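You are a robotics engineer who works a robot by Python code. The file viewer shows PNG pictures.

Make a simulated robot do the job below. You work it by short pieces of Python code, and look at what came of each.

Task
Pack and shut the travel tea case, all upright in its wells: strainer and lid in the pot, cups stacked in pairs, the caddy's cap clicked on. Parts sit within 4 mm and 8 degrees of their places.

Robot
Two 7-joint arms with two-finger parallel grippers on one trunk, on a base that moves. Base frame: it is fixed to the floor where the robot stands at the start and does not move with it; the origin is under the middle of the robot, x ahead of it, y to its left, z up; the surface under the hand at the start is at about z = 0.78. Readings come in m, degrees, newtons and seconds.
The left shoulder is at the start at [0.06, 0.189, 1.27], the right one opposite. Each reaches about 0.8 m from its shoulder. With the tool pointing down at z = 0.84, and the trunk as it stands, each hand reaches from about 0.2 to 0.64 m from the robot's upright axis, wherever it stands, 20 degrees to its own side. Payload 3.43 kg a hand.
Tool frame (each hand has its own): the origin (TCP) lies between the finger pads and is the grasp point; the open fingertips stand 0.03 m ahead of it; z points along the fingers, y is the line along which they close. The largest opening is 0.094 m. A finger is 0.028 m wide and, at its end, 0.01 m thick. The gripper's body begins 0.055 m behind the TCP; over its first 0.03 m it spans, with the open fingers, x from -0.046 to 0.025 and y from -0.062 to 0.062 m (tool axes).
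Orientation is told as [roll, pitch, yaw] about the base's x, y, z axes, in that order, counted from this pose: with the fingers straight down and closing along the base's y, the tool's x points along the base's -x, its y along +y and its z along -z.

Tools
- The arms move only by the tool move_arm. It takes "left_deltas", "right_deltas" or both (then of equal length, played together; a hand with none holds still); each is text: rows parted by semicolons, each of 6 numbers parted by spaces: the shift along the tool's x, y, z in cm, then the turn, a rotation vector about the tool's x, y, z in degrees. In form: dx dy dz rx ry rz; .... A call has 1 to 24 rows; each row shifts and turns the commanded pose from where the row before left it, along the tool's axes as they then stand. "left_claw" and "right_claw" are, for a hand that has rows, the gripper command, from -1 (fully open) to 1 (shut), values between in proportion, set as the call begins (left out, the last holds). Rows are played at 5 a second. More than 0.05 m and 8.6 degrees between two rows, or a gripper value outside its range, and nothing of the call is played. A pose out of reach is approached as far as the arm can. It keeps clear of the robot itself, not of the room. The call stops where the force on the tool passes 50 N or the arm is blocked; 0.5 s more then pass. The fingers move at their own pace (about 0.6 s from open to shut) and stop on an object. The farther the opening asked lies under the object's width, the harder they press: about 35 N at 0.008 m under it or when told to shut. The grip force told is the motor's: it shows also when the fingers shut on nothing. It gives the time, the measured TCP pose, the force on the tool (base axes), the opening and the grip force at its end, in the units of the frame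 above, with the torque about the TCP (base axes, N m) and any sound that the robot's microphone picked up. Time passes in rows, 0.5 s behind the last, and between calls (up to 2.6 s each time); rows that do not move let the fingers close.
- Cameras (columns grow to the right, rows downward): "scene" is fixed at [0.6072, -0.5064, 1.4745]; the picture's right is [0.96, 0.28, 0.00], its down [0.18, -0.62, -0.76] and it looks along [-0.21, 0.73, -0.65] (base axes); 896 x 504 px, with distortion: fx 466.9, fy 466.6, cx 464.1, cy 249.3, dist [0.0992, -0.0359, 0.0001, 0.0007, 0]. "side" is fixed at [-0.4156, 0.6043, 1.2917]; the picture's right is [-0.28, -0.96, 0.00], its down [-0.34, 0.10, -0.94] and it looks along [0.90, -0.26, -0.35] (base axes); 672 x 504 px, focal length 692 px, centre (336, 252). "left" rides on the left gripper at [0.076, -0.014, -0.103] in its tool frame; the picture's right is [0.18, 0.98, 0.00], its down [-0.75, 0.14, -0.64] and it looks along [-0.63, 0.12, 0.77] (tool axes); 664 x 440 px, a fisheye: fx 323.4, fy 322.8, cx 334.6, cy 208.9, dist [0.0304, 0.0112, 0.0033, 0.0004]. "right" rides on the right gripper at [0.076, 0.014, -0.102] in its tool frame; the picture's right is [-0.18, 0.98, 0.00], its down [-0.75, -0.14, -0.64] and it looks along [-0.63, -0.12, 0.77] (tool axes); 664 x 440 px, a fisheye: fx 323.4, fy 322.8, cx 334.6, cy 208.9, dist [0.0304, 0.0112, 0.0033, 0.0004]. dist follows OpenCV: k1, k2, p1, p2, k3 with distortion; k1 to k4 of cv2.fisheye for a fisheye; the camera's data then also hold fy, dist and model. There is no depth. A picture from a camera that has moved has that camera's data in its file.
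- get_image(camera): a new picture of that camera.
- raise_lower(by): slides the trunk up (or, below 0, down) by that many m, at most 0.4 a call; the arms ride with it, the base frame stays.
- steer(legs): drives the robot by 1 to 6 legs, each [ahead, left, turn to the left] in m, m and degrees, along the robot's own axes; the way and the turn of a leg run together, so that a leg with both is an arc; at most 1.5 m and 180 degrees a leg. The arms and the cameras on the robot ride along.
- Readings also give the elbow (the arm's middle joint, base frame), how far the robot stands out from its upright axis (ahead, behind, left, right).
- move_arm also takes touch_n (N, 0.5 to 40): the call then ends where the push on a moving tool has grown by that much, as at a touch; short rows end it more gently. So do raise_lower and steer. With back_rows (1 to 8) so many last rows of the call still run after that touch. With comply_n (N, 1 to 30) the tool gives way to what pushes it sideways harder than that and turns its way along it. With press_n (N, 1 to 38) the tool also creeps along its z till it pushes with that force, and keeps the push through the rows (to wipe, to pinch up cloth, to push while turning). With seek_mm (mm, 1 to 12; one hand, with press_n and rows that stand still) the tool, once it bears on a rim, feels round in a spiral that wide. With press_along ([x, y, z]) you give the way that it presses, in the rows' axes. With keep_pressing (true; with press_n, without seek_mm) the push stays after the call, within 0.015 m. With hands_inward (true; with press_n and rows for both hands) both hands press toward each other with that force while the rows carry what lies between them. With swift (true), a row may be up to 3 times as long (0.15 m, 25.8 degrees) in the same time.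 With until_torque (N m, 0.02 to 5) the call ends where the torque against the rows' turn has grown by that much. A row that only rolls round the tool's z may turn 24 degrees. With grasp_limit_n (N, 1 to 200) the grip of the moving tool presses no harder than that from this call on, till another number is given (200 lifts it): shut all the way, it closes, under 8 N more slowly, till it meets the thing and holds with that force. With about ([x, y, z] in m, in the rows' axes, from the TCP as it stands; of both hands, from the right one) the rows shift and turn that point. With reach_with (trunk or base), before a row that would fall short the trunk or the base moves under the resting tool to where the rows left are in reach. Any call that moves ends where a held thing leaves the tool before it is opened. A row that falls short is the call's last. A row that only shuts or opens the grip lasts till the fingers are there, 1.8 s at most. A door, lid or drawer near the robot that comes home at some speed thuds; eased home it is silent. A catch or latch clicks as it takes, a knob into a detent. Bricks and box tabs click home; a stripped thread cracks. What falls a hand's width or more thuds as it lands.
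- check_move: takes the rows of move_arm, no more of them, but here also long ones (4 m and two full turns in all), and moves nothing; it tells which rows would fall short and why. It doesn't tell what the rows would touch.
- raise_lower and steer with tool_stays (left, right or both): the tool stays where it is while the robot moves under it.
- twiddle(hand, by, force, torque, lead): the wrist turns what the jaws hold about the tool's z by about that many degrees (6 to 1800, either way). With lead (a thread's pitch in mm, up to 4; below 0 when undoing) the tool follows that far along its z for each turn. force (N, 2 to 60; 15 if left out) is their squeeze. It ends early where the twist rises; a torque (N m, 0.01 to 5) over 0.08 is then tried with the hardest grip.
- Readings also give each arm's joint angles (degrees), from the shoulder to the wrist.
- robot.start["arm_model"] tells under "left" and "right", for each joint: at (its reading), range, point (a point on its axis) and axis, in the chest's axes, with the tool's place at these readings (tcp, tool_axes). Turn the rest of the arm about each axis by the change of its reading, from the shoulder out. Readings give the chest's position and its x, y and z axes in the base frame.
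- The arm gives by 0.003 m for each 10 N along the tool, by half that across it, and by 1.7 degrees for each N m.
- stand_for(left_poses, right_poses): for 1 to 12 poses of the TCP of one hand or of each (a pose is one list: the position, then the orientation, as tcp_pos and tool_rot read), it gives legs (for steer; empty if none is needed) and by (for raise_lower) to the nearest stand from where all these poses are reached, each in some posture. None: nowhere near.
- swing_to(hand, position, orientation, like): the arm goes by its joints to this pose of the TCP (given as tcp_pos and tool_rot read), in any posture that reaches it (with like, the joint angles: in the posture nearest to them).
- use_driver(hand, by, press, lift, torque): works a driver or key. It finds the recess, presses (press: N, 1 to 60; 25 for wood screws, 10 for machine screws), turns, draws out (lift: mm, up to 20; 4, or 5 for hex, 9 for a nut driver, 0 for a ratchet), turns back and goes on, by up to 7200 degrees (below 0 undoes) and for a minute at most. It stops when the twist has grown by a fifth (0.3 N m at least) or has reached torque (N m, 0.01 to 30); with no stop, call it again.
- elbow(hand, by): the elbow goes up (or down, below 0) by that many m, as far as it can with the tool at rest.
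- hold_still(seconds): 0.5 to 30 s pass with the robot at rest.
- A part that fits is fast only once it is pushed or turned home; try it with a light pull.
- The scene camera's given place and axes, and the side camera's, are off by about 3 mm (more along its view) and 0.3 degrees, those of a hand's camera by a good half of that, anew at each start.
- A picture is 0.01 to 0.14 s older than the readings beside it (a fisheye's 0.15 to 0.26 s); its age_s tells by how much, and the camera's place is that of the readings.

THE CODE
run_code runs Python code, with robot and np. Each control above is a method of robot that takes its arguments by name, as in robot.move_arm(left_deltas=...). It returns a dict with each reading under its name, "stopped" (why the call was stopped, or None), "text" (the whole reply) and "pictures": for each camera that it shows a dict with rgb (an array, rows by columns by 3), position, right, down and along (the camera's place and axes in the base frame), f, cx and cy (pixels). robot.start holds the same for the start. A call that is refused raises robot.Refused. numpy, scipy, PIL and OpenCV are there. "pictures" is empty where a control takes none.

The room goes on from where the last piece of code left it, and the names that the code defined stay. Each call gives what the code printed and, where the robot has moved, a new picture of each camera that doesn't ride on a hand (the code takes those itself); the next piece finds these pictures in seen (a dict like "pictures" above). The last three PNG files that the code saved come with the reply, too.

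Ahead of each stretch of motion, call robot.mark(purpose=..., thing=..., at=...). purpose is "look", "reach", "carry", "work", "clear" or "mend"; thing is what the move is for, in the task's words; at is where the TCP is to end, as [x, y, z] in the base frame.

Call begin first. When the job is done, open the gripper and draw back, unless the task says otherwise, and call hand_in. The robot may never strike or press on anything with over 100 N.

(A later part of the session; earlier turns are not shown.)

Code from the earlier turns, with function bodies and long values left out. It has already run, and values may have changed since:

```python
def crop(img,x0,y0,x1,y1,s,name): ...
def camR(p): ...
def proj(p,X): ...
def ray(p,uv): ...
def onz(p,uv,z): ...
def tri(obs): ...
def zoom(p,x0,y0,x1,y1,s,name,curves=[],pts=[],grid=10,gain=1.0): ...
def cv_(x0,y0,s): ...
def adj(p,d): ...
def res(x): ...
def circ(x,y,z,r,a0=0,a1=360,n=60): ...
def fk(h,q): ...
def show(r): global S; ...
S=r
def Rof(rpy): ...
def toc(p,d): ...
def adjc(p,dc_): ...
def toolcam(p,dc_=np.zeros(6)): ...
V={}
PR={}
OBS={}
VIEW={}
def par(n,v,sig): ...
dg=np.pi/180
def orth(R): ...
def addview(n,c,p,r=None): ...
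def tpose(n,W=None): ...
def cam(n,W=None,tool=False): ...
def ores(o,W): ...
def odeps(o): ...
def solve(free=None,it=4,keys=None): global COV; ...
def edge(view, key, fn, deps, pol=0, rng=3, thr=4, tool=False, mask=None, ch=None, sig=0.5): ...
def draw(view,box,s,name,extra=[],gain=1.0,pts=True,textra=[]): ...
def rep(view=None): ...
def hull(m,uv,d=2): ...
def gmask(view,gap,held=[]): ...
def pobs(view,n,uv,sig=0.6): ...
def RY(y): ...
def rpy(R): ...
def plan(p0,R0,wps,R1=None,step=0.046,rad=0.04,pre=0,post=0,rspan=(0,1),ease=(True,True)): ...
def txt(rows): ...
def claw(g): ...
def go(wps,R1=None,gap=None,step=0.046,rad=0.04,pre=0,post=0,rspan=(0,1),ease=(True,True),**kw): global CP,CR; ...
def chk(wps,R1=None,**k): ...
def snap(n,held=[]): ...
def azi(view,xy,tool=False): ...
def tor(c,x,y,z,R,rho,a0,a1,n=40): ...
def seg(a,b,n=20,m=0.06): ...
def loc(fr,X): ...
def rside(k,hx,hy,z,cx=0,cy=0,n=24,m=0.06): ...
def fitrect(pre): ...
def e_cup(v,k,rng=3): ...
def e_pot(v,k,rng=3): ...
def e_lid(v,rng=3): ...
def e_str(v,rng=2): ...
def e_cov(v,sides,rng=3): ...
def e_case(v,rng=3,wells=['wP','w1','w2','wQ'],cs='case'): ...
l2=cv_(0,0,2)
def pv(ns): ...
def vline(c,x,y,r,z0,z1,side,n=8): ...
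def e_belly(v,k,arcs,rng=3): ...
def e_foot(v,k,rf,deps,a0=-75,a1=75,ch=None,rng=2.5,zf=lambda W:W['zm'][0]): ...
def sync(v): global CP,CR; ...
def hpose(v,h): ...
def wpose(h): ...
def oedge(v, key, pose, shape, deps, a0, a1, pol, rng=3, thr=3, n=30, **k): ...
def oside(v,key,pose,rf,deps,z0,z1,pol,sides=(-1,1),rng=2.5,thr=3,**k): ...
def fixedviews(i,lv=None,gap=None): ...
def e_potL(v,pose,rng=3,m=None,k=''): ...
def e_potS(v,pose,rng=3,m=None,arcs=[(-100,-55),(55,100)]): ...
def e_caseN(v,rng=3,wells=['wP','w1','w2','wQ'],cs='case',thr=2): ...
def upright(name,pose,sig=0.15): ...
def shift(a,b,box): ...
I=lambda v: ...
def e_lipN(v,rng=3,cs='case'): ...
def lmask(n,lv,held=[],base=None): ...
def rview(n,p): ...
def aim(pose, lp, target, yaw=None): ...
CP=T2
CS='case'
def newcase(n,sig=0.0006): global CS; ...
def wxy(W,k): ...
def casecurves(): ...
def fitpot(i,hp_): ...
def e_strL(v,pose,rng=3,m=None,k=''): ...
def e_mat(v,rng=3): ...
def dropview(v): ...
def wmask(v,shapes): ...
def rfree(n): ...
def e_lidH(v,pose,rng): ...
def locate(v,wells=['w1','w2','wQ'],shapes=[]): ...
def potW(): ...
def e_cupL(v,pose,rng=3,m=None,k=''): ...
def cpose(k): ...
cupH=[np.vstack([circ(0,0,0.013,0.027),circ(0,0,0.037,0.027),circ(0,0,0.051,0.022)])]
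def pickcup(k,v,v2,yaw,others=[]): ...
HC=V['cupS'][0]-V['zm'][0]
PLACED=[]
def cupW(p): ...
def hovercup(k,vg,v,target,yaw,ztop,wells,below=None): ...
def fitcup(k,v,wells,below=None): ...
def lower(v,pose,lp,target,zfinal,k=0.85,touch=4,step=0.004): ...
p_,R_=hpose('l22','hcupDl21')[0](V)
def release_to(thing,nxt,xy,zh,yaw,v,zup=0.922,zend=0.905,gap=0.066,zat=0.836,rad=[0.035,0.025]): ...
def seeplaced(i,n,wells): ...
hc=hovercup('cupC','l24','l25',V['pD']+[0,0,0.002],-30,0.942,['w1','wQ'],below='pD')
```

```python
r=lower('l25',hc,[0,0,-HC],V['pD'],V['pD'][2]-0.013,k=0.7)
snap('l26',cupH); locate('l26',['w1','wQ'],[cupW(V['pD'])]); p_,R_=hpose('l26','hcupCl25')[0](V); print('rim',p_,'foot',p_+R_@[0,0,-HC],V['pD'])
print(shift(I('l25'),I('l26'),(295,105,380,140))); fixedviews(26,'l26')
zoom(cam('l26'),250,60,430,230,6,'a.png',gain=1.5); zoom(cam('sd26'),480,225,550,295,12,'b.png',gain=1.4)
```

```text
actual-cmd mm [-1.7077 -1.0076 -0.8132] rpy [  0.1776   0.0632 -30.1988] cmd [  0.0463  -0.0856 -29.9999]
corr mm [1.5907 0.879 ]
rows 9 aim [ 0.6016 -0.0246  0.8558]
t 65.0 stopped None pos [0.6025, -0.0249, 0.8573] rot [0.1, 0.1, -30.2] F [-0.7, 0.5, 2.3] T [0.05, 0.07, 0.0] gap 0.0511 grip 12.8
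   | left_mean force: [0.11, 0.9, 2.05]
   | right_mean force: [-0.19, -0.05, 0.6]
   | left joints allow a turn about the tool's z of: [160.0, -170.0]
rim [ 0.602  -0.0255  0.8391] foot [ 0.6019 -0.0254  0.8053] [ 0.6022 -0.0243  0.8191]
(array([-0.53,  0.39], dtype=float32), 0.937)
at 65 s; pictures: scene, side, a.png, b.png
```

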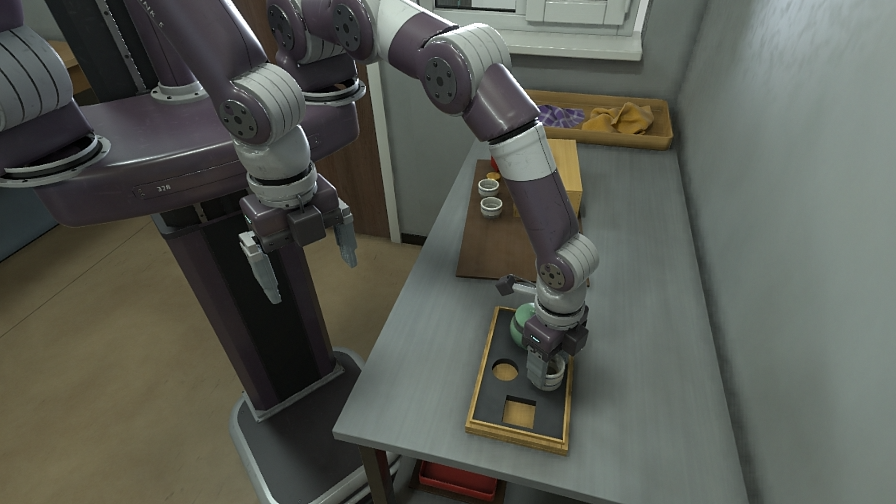

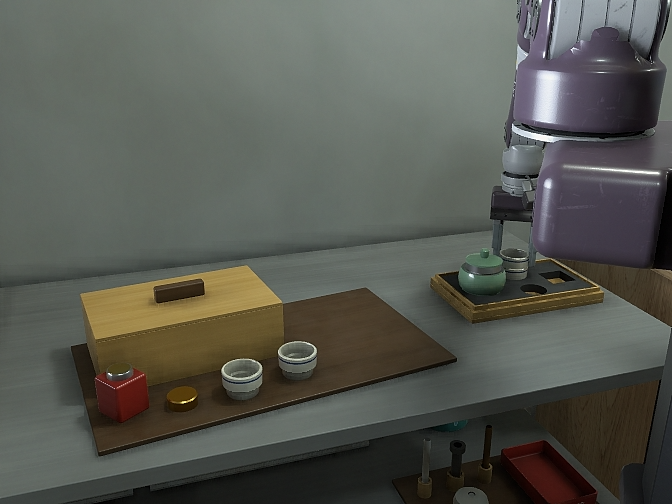

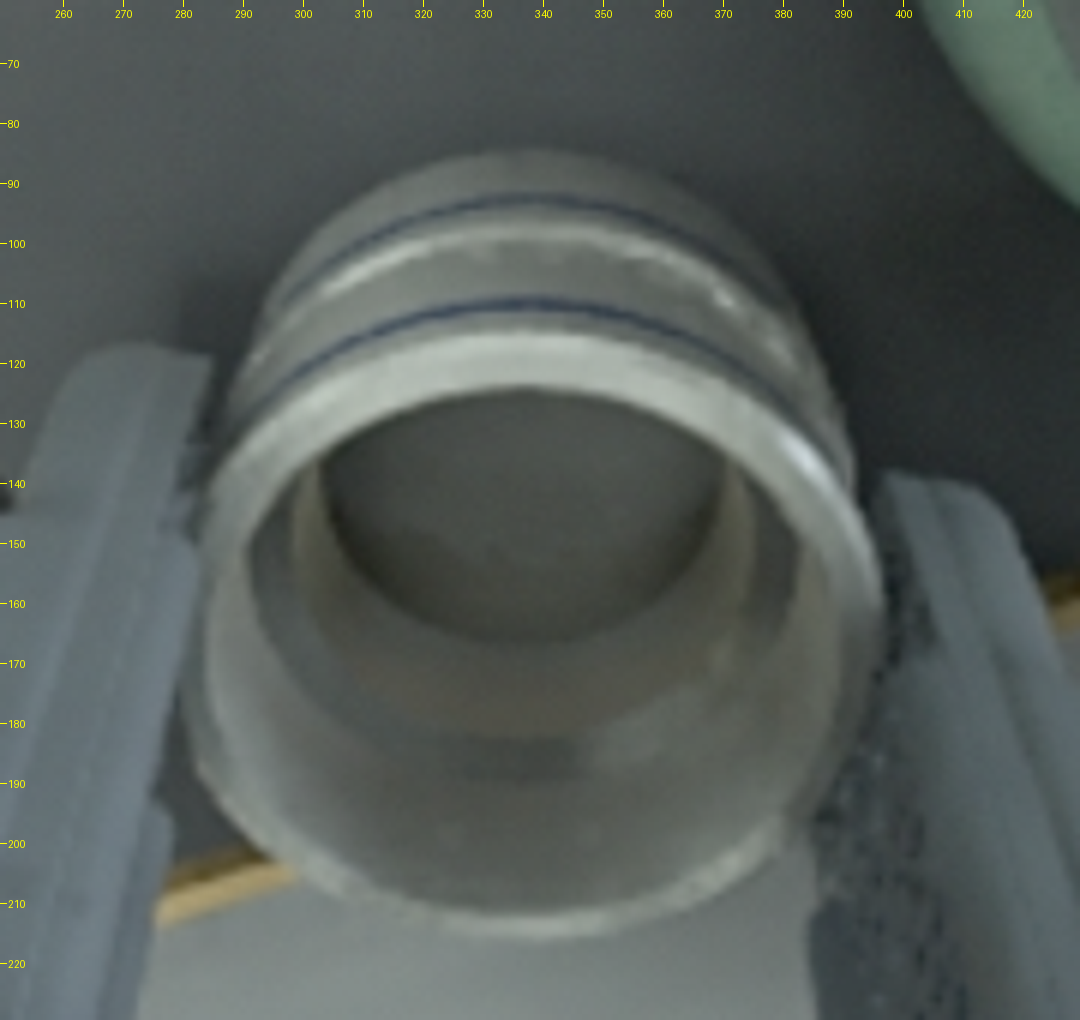

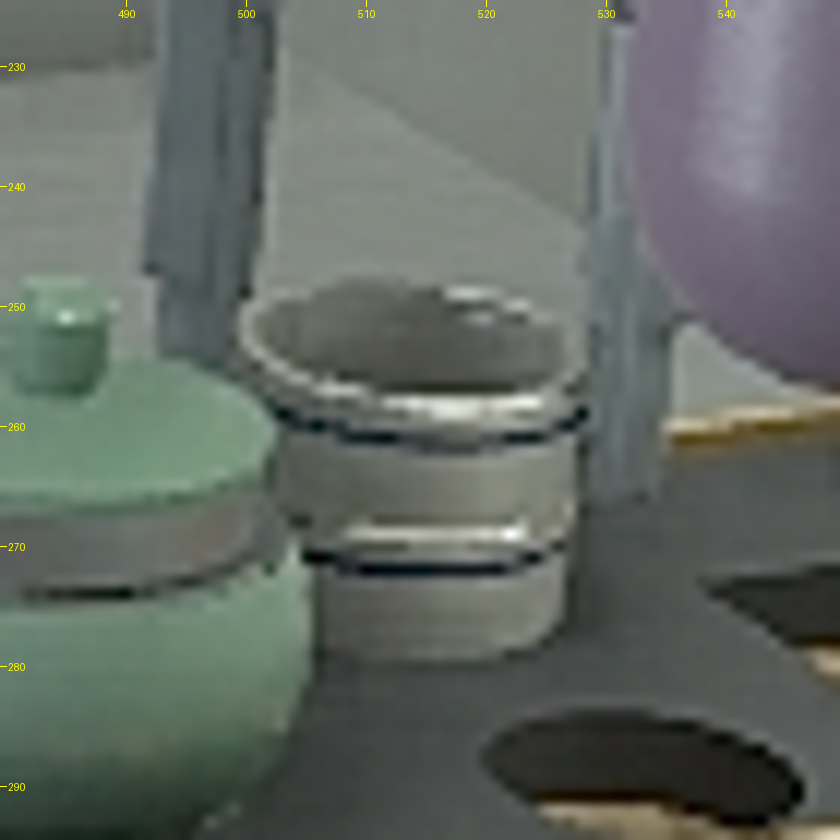

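```python
par('pC',p_,.003); PLACED.append('pC'); sync('l26')
def rfree(n):
    addview(n,'right',robot.get_image(camera='right')['pictures']['right'],S); VIEW[n]['mask']=VIEW['r1']['mask'].copy(); VIEW[n]['fmask']=VIEW['r1']['mask'].copy()
release_to('cup','cup',V['cupB'][:2],0.864,27,27,zup=0.926)
zoom(cam('l27'),0,0,664,300,2,'a.png',[circ(*V[k][:2],V['cupS'][0],.0263) for k in ['cupA','cupB']]+[circ(*V['cap']),circ(*V['neck'])],grid=20)
```

```text
actual-cmd mm [ 0.2432 -0.8486 -0.845 ] rpy [  0.1237   0.0624 -30.2128] cmd [  0.1776   0.0632 -30.1988]
t 65.7 stopped None pos [0.6019, -0.0245, 0.8552] rot [0.1, 0.2, -30.2] F [-0.5, -0.3, 0.7] T [-0.01, 0.01, 0.0] gap 0.0661 grip 0.0
   | left_mean force: [-0.31, 0.2, 1.01]
   | right_mean force: [-0.09, 0.33, -0.06]
   | left joints allow a turn about the tool's z of: [160.0, -170.0]
rows 17 aim [0.4016 0.4189 0.864 ]
t 69.2 stopped None pos [0.4, 0.419, 0.8649] rot [-0.1, 0.1, 27.0] F [-0.1, 0.5, 0.9] T [0.0, -0.04, 0.02] gap 0.0661 grip 0.1
   | left_mean force: [0.08, 0.21, -0.3]
   | right_mean force: [-0.06, -0.1, -0.45]
   | left joints allow a turn about the tool's z of: [320.0, -350.0]
at 69 s; pictures: scene, side, a.png
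```

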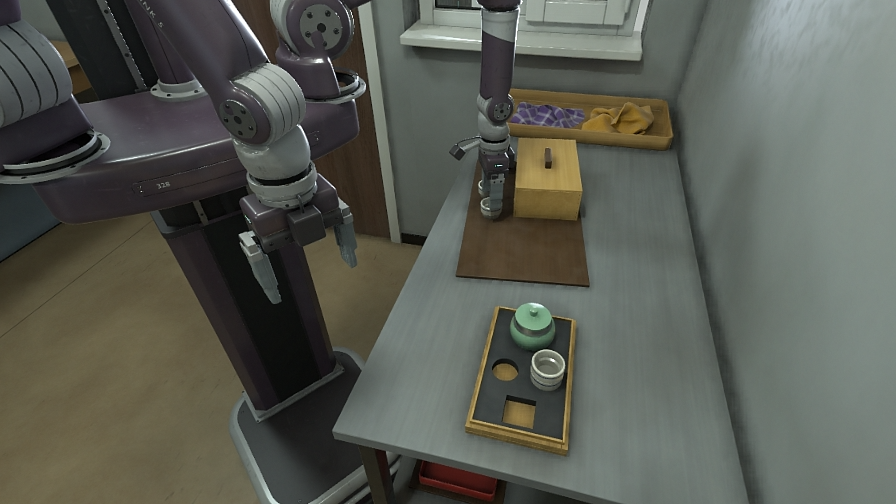

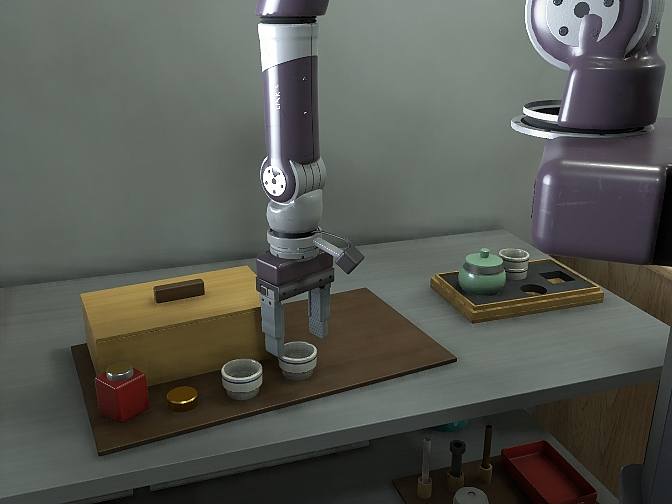

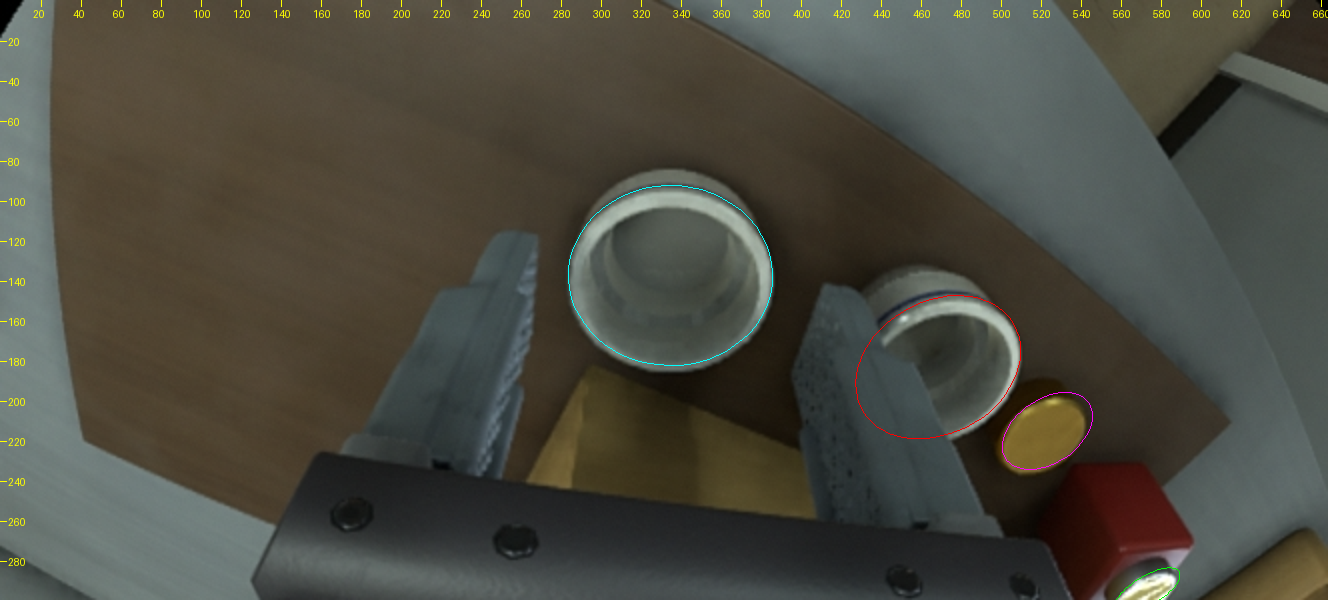

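```python
pobs('l27','mat-+',l2(1231,421)); pobs('l27','mat+-',l2(83,440))
hc=pickcup('cupB','l27','l28',27,['cupA'])
assert 0.05<S['left_finger_gap']<0.054
hc=hovercup('cupB','l28','l29',wxy(V,'w1'),27,0.942,['w1','wQ']); print(wxy(V,'w1'))
```

```text
mat-+:1/0.79 mat+-:1/0.20 co:60/0.19 ci:40/0.13 cs:40/0.20 mat--mat+-:31/0.09 mat-+mat--:25/0.06 cupAo:21/0.09 cupAi:24/0.11
v_l27 [-1.1311 -0.8361  0.22  ] [-0.069   0.0194  0.0147] [0.3037 0.333  0.2726]
cupB [0.4017 0.419  0.8198 0.0269] [ 0.3138  0.2866  0.8337 20.    ]
cupS [0.82   0.0244 0.002 ] [0.5063 0.0314 0.0353]
cupN [-0.019   0.0259] [0.4236 0.1171]
actual-cmd mm [-2.3665 -0.6412  0.7381] rpy [-0.1043  0.0471 27.0175] cmd [ 0.  0. 27.]
rows 4 aim [0.4017 0.419  0.836 ]
t 70.4 stopped None pos [0.4025, 0.421, 0.8368] rot [0.0, 0.1, 27.0] F [0.0, -0.9, -0.1] T [0.0, 0.01, 0.02] gap 0.0661 grip 0.1
   | left joints allow a turn about the tool's z of: [320.0, -350.0]
t 71.5 stopped None pos [0.4027, 0.4212, 0.8369] rot [0.0, -0.1, 27.0] F [0.3, 0.2, -0.2] T [0.03, 0.01, -0.06] gap 0.051 grip 13.4
   | left_mean force: [0.02, -0.04, -0.13]
   | right_mean force: [-0.07, -0.03, 0.02]
   | left joints allow a turn about the tool's z of: [320.0, -350.0]
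co:33/0.13 ci:28/0.10 cs:40/0.07 mat--mat+-:15/0.04 mat-+mat--:24/0.09 cupAo:28/0.09 cupAi:29/0.12
v_l28 [ 0.6162 -1.5882 -0.4978] [-0.0336 -0.0284 -0.0048] [0.1111 0.2386 0.139 ]
hcupB [ 0.0026  0.0002  0.0158 -0.0007  0.0026 -0.    ] [0.1034 0.0831 0.1776 3.2667 2.975  0.001 ]
actual-cmd mm [ 1.6312  0.797  -0.2722] rpy [-0.0124 -0.1661 27.0221] cmd [ 0.  0. 27.]
[ 0.5365 -0.0269  0.8549] [-0.0398 -0.15   27.0001]
rows 19 aim [ 0.5365 -0.0269  0.8549]
t 75.4 stopped None pos [0.5378, -0.0265, 0.8522] rot [0.1, -0.1, 27.0] F [0.5, 0.0, -0.4] T [0.02, 0.0, -0.01] gap 0.051 grip 13.7
   | left_mean force: [-0.09, -0.56, -0.65]
   | right_mean force: [-0.08, -0.21, 0.26]
   | left joints allow a turn about the tool's z of: [230.0, -110.0]
wQ0:14/0.09 wQ1:12/0.06 wQ2:14/0.04 wQ3:14/0.07 w1n:8/0.27 ci:40/0.13 co:32/0.12 cs:40/0.11 lipi0:16/0.04 lipi1:19/0.12 lipi2:51/0.09 lipi3:52/0.10
v_l29 [-1.3929 -0.6762  0.7038] [ 0.0851  0.0834 -0.0283] [0.2684 0.3597 0.2685]
hcupBl29 [ 0.0028  0.0002  0.0155 -0.0003 -0.0012 -0.    ] [0.2294 0.0998 0.4959 3.3513 4.4162 0.0014]
c2 [ 0.5674 -0.0122  0.7993  0.0432] [0.2787 0.2854 0.5042 0.9935]
foot [ 0.5341 -0.0278  0.804 ] tilt [-0.0505 -0.2732]
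[ 0.5342 -0.0278  0.7993]
at 75 s; pictures: scene, side, a.png, b.png
```

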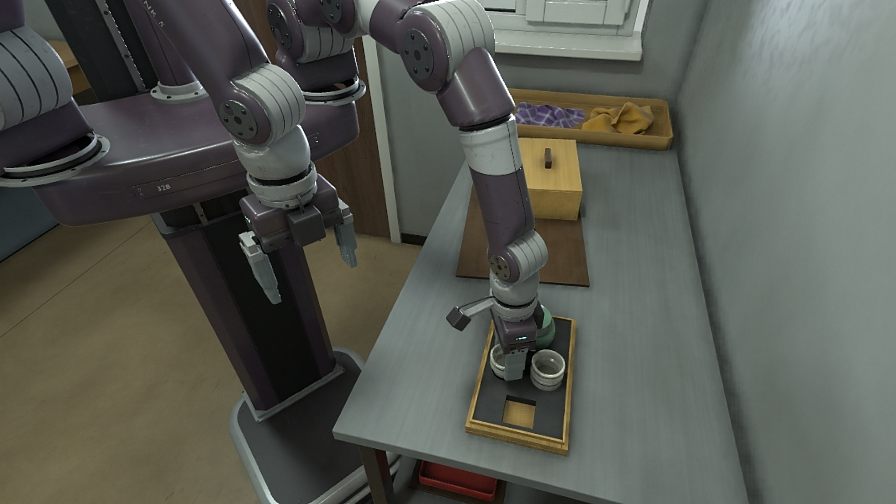

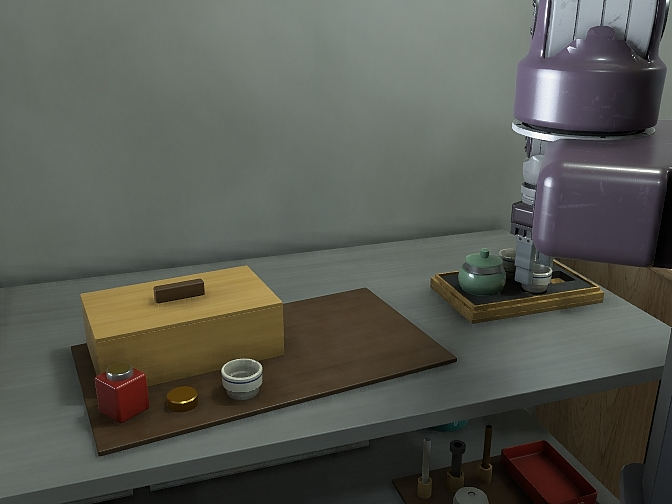

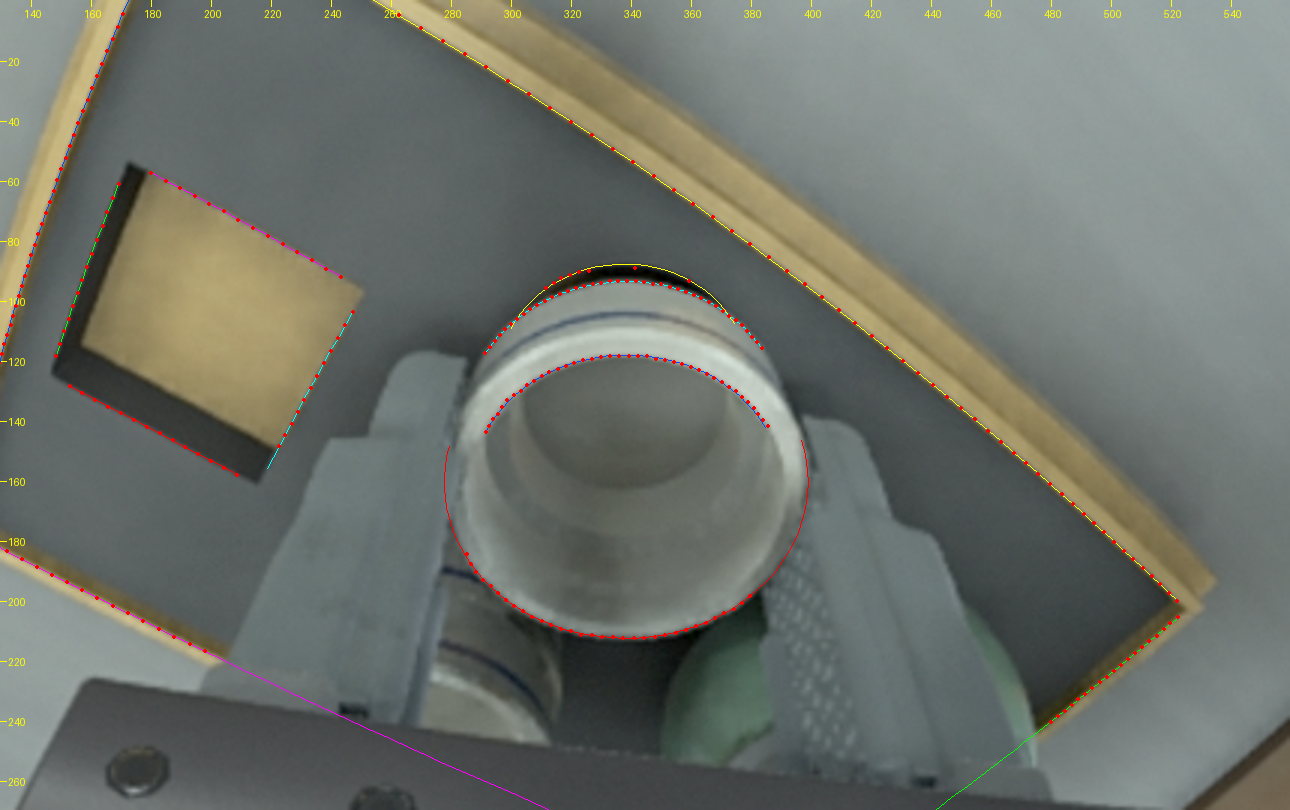

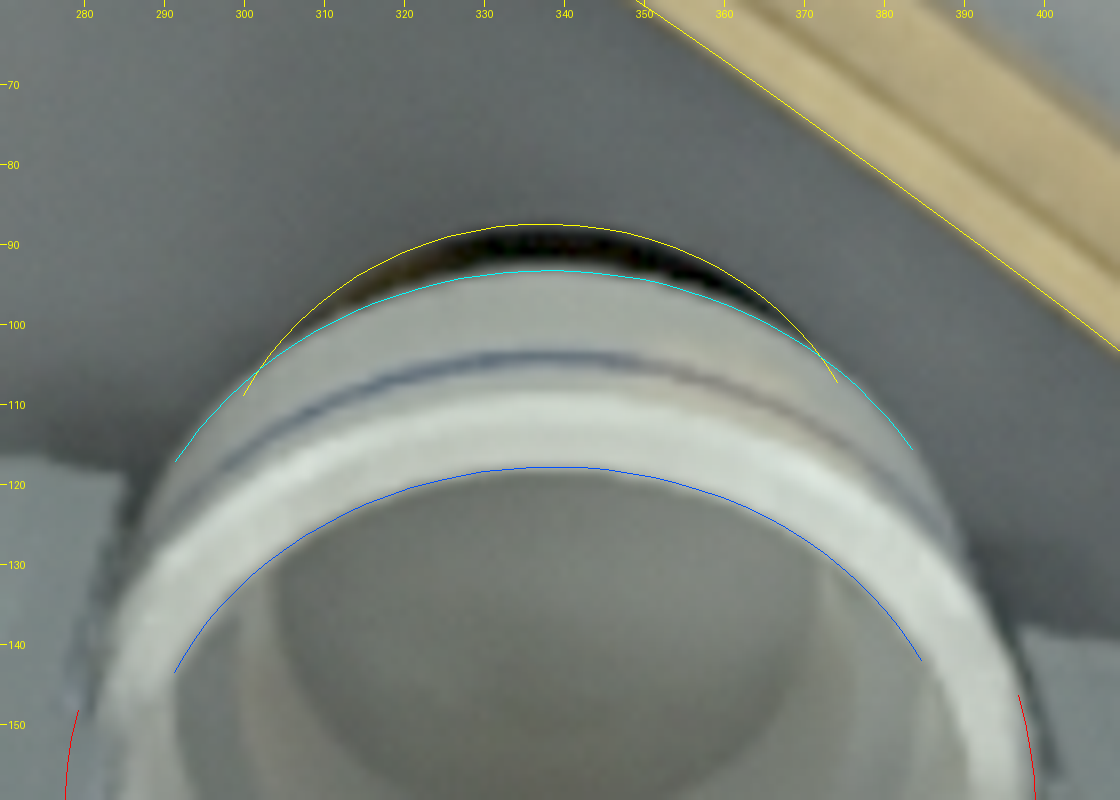

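```python
r=lower('l29',hc,[0,0,-HC],wxy(V,'w1'),V[CS][2]-0.0142)
snap('l30',cupH); locate('l30',['wQ'],[cupW(V[n]) for n in PLACED]); p_,R_=hpose('l30','hcupBl29')[0](V); print('foot',p_+R_@[0,0,-HC],wxy(V,'w1'))
print(shift(I('l29'),I('l30'),(295,100,380,135)))
draw('l30',(130,0,560,270),3,'a.png',gain=1.5,pts=False)
```

```text
actual-cmd mm [ 0.1419 -0.0003 -1.5791] rpy [ 0.2011 -0.1023 26.9605] cmd [-0.0398 -0.15   27.0001]
corr mm [0.1028 0.0028]
rows 9 aim [ 0.5367 -0.0269  0.8344]
t 77.6 stopped stopped in row 8 (left hand): the force on the tool changed by as much as was asked; the commanded pose now lies on the row's line, as far along as the tool got pos [0.5371, -0.0261, 0.836] rot [0.1, -0.1, 27.0] F [-0.7, 1.4, 1.0] T [0.01, 0.01, 0.0] gap 0.051 grip 13.1
   | left joints allow a turn about the tool's z of: [230.0, -110.0]
   | stopped in row 8 (left hand): the force on the tool changed by as much as was asked; the commanded pose now lies on the row's line, as far along as the tool got
foot [ 0.5343 -0.0286  0.7854] [ 0.5342 -0.0278  0.7993]
(array([-0.3 ,  0.31], dtype=float32), 0.966)
at 78 s; pictures: scene, side, a.png
```

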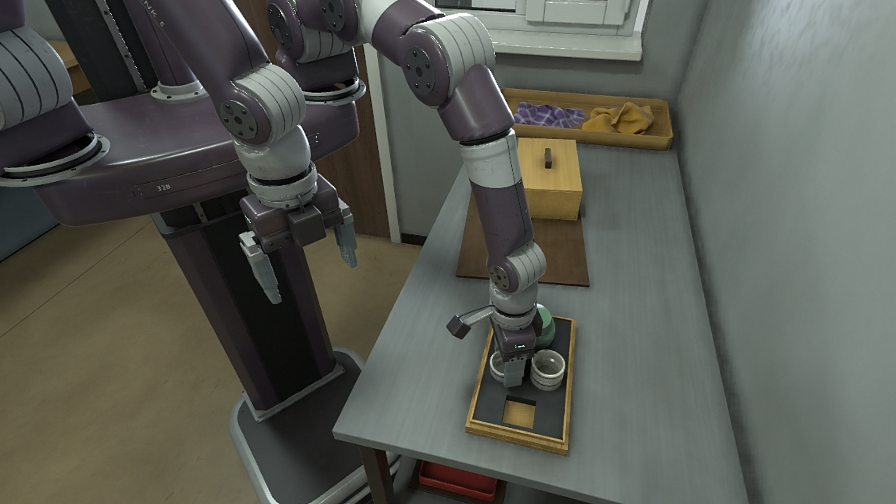

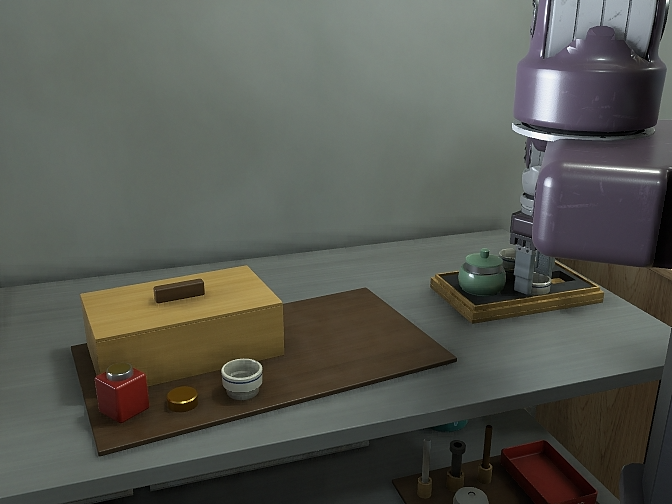

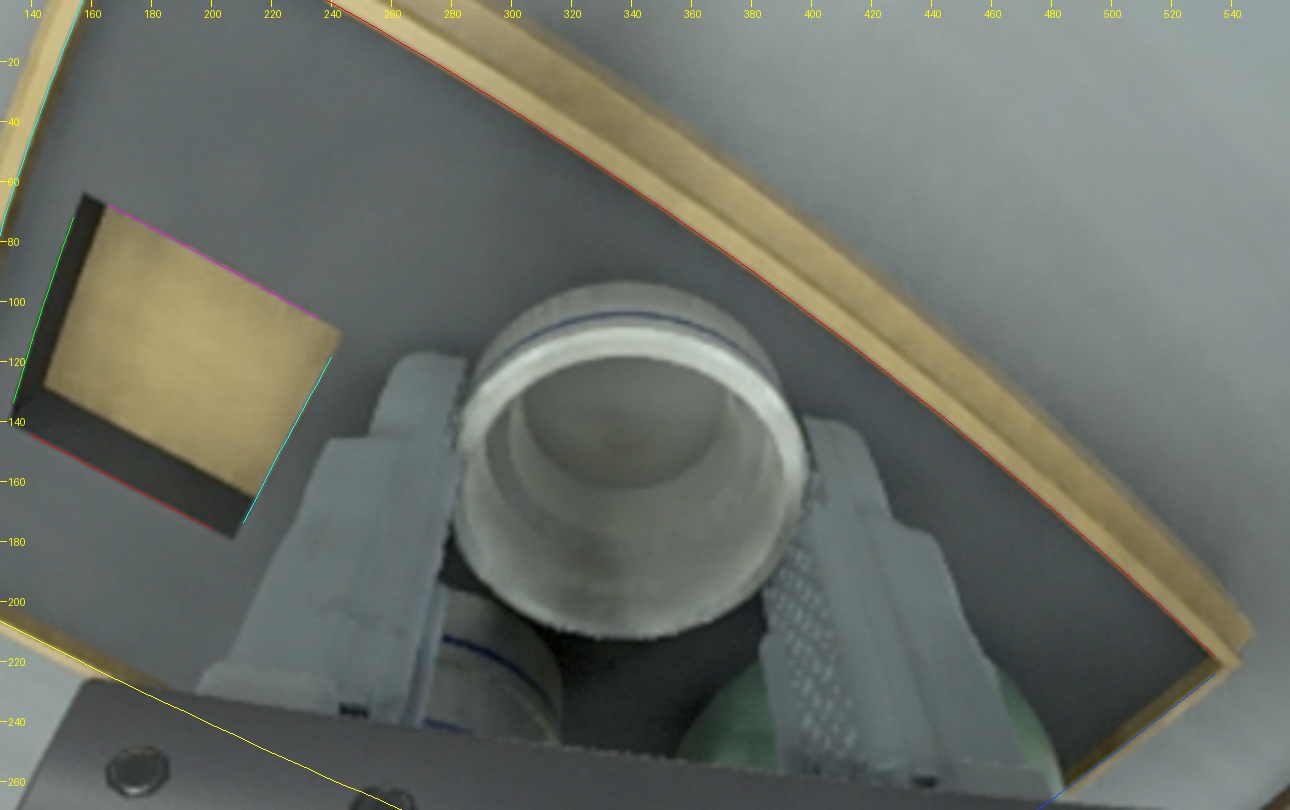

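```python
par('pB',p_,.003); PLACED.append('pB'); sync('l30')
release_to('cup','cup',V['cupA'][:2],0.864,27,31,zup=0.924,zend=0.912,gap=0.065)
zoom(cam('l31'),0,0,664,300,2,'a.png',[circ(*V[k][:2],V['cupS'][0],.0263) for k in ['cupA']]+[circ(*V['cap']),circ(*V['neck'])],grid=20)
zoom(cam('l31'),420,100,600,280,6,'b.png')
```

```text
actual-cmd mm [ 0.1283 -0.8149  0.3172] rpy [ 0.1591 -0.154  26.9647] cmd [ 0.2011 -0.1023 26.9605]
t 78.1 stopped None pos [0.5373, -0.0266, 0.8358] rot [0.1, 0.0, 27.0] F [-0.2, 0.2, -0.7] T [-0.01, -0.04, 0.01] gap 0.0651 grip 0.0
   | left_mean force: [0.54, 0.18, 0.34]
   | right_mean force: [-0.01, -0.13, -0.16]
   | left joints allow a turn about the tool's z of: [230.0, -110.0]
rows 19 aim [0.3748 0.4997 0.864 ]
t 82.6 stopped None pos [0.3753, 0.5014, 0.8639] rot [0.1, 0.0, 27.0] F [0.6, 1.2, 0.0] T [-0.02, 0.0, -0.01] gap 0.0651 grip 0.1
   | left_mean force: [0.12, 0.27, -0.57]
   | right_mean force: [0.24, -0.11, -0.13]
   | left joints allow a turn about the tool's z of: [140.0, -200.0]
at 83 s; pictures: scene, side, a.png, b.png
```

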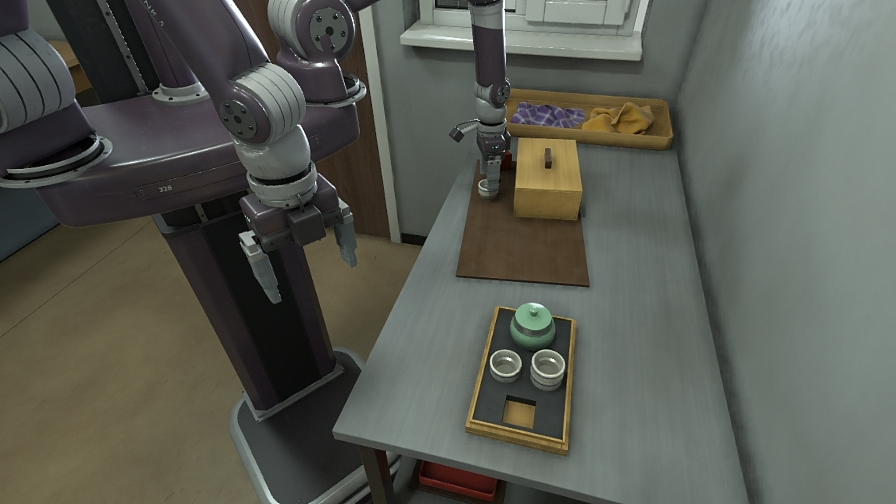

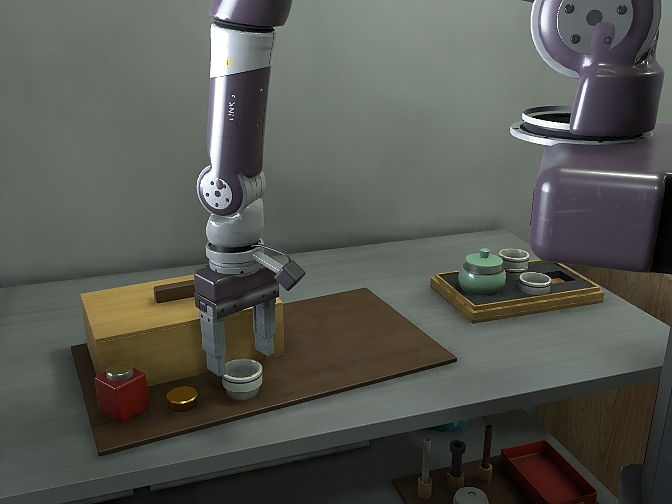

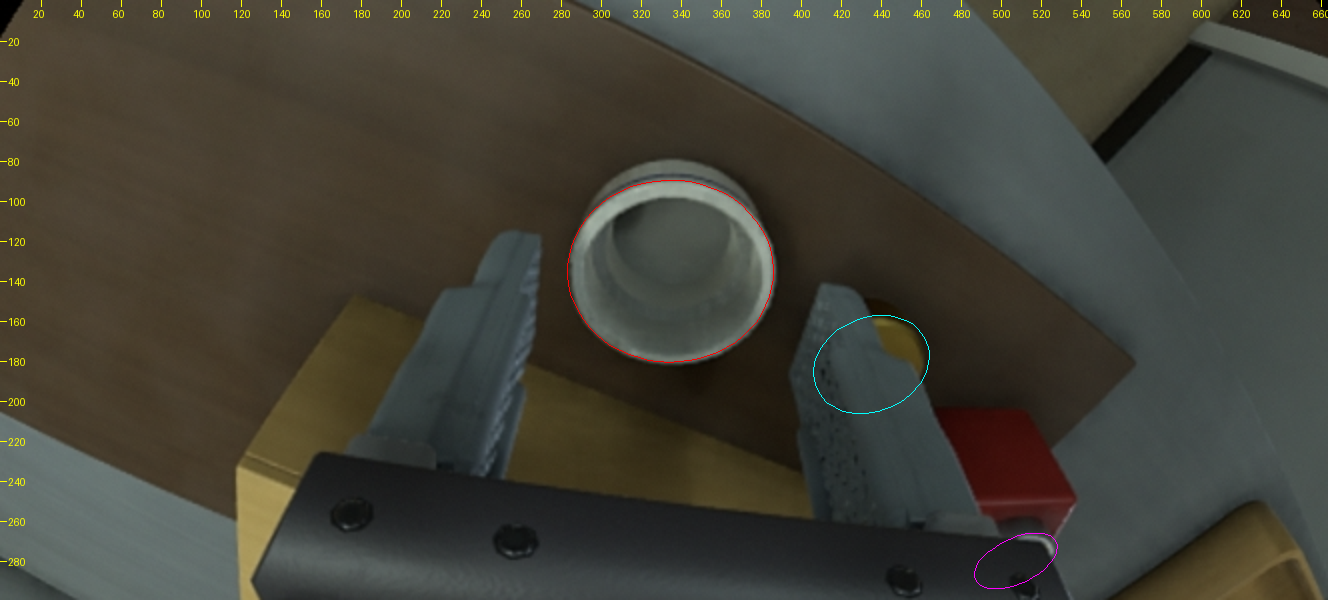

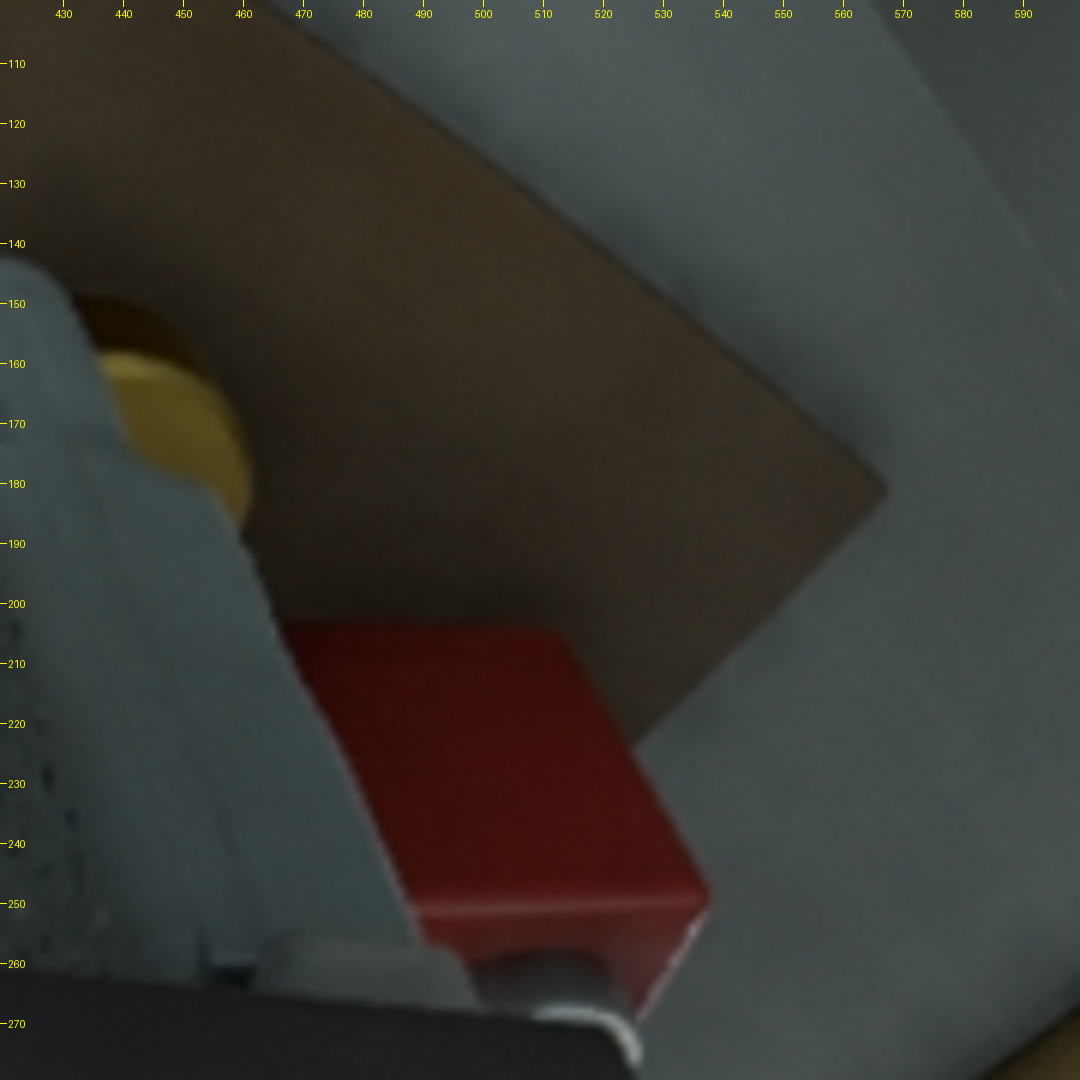

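```python
pobs('l31','mat-+',cv_(420,100,6)(891,490))
seeplaced(31,'pB',['wQ'])
hc=pickcup('cupA','l31','l32',27); pv(['pB'])
assert 0.05<S['left_finger_gap']<0.054
hc=hovercup('cupA','l32','l33',V['pB']+[0,0,0.002],27,0.942,['wQ'],below='pB'); pv(['pB'])
```

```text
mat-+:1/0.63 co:60/0.16 ci:40/0.19 cs:40/0.14 mat-+mat--:19/0.18
v_l31 [ 0.0177 -0.5448  0.4027] [ 0.0494 -0.0197 -0.0119] [0.3348 0.342  0.3449]
cupA [0.3748 0.4997 0.82   0.027 ] [ 0.3371  0.3171  0.8508 20.    ]
cupS [0.8202 0.0244 0.002 ] [0.4821 0.0294 0.0332]
cupN [-0.019   0.0259] [0.351  0.0975]
actual-cmd mm [0.2759 0.6114 0.2184] rpy [ 0.1356 -0.0801 26.9933] cmd [ 0.  0. 27.]
rows 4 aim [0.3748 0.4997 0.8362]
t 83.7 stopped None pos [0.3743, 0.5007, 0.8352] rot [0.1, 0.0, 27.0] F [0.0, -0.3, -0.3] T [0.01, 0.01, 0.01] gap 0.0651 grip 0.0
   | left joints allow a turn about the tool's z of: [140.0, -200.0]
t 84.9 stopped None pos [0.3745, 0.5012, 0.836] rot [-0.3, 0.3, 27.1] F [0.2, -0.1, 0.3] T [0.0, -0.02, 0.0] gap 0.052 grip 12.3
   | left_mean force: [0.01, -0.28, -0.22]
   | right_mean force: [-0.04, -0.17, -0.11]
   | left joints allow a turn about the tool's z of: [140.0, -200.0]
co:34/0.11 ci:40/0.10 cs:40/0.09 mat-+mat--:20/0.06
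v_l32 [ 0.2305  0.0386 -0.0471] [ 0.0025  0.0099 -0.0041] [0.1924 0.8874 0.2932]
hcupA [-0.      0.0001  0.0161 -0.0044 -0.0043 -0.    ] [0.1219 0.077  0.2293 3.4082 3.0069 0.001 ]
pB [ 0.5342 -0.0287  0.8194] [0.]
actual-cmd mm [0.1614 1.1114 0.0731] rpy [-0.2777  0.207  27.0321] cmd [ 0.  0. 27.]
[ 0.5343 -0.0287  0.8773] [-0.2499  0.2467 27.0001]
rows 20 aim [ 0.5343 -0.0287  0.8773]
t 89.2 stopped None pos [0.534, -0.0291, 0.8781] rot [-0.2, 0.3, 27.1] F [-0.4, 0.1, -0.3] T [-0.01, 0.0, 0.01] gap 0.052 grip 11.4
   | left_mean force: [0.41, 0.08, -0.96]
   | right_mean force: [0.3, 0.4, -0.21]
   | left joints allow a turn about the tool's z of: [230.0, -110.0]
wQ0:14/0.07 wQ1:13/0.09 wQ2:14/0.08 wQ3:14/0.05 ci:40/0.13 co:35/0.19 bcs:39/0.08 lipi0:15/0.05 lipi1:20/0.04 lipi2:52/0.05 lipi3:53/0.07
v_l33 [ 0.2145 -1.433  -0.8064] [-0.0101 -0.0144 -0.0447] [0.2607 0.3297 0.2651]
hcupAl33 [ 0.0001  0.0001  0.0159 -0.0048 -0.0054 -0.    ] [0.2583 0.1043 0.5211 3.5022 5.7494 0.0014]
c2 [ 0.5673 -0.0119  0.7995  0.0434] [0.2587 0.2507 0.4826 0.9202]
foot [ 0.5341 -0.0294  0.8268] tilt [-0.0609 -0.0776]
pB [ 0.5342 -0.0284  0.8194] [0.2881 0.3129 0.598 ]
at 89 s; pictures: scene, side, a.png, b.png
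```

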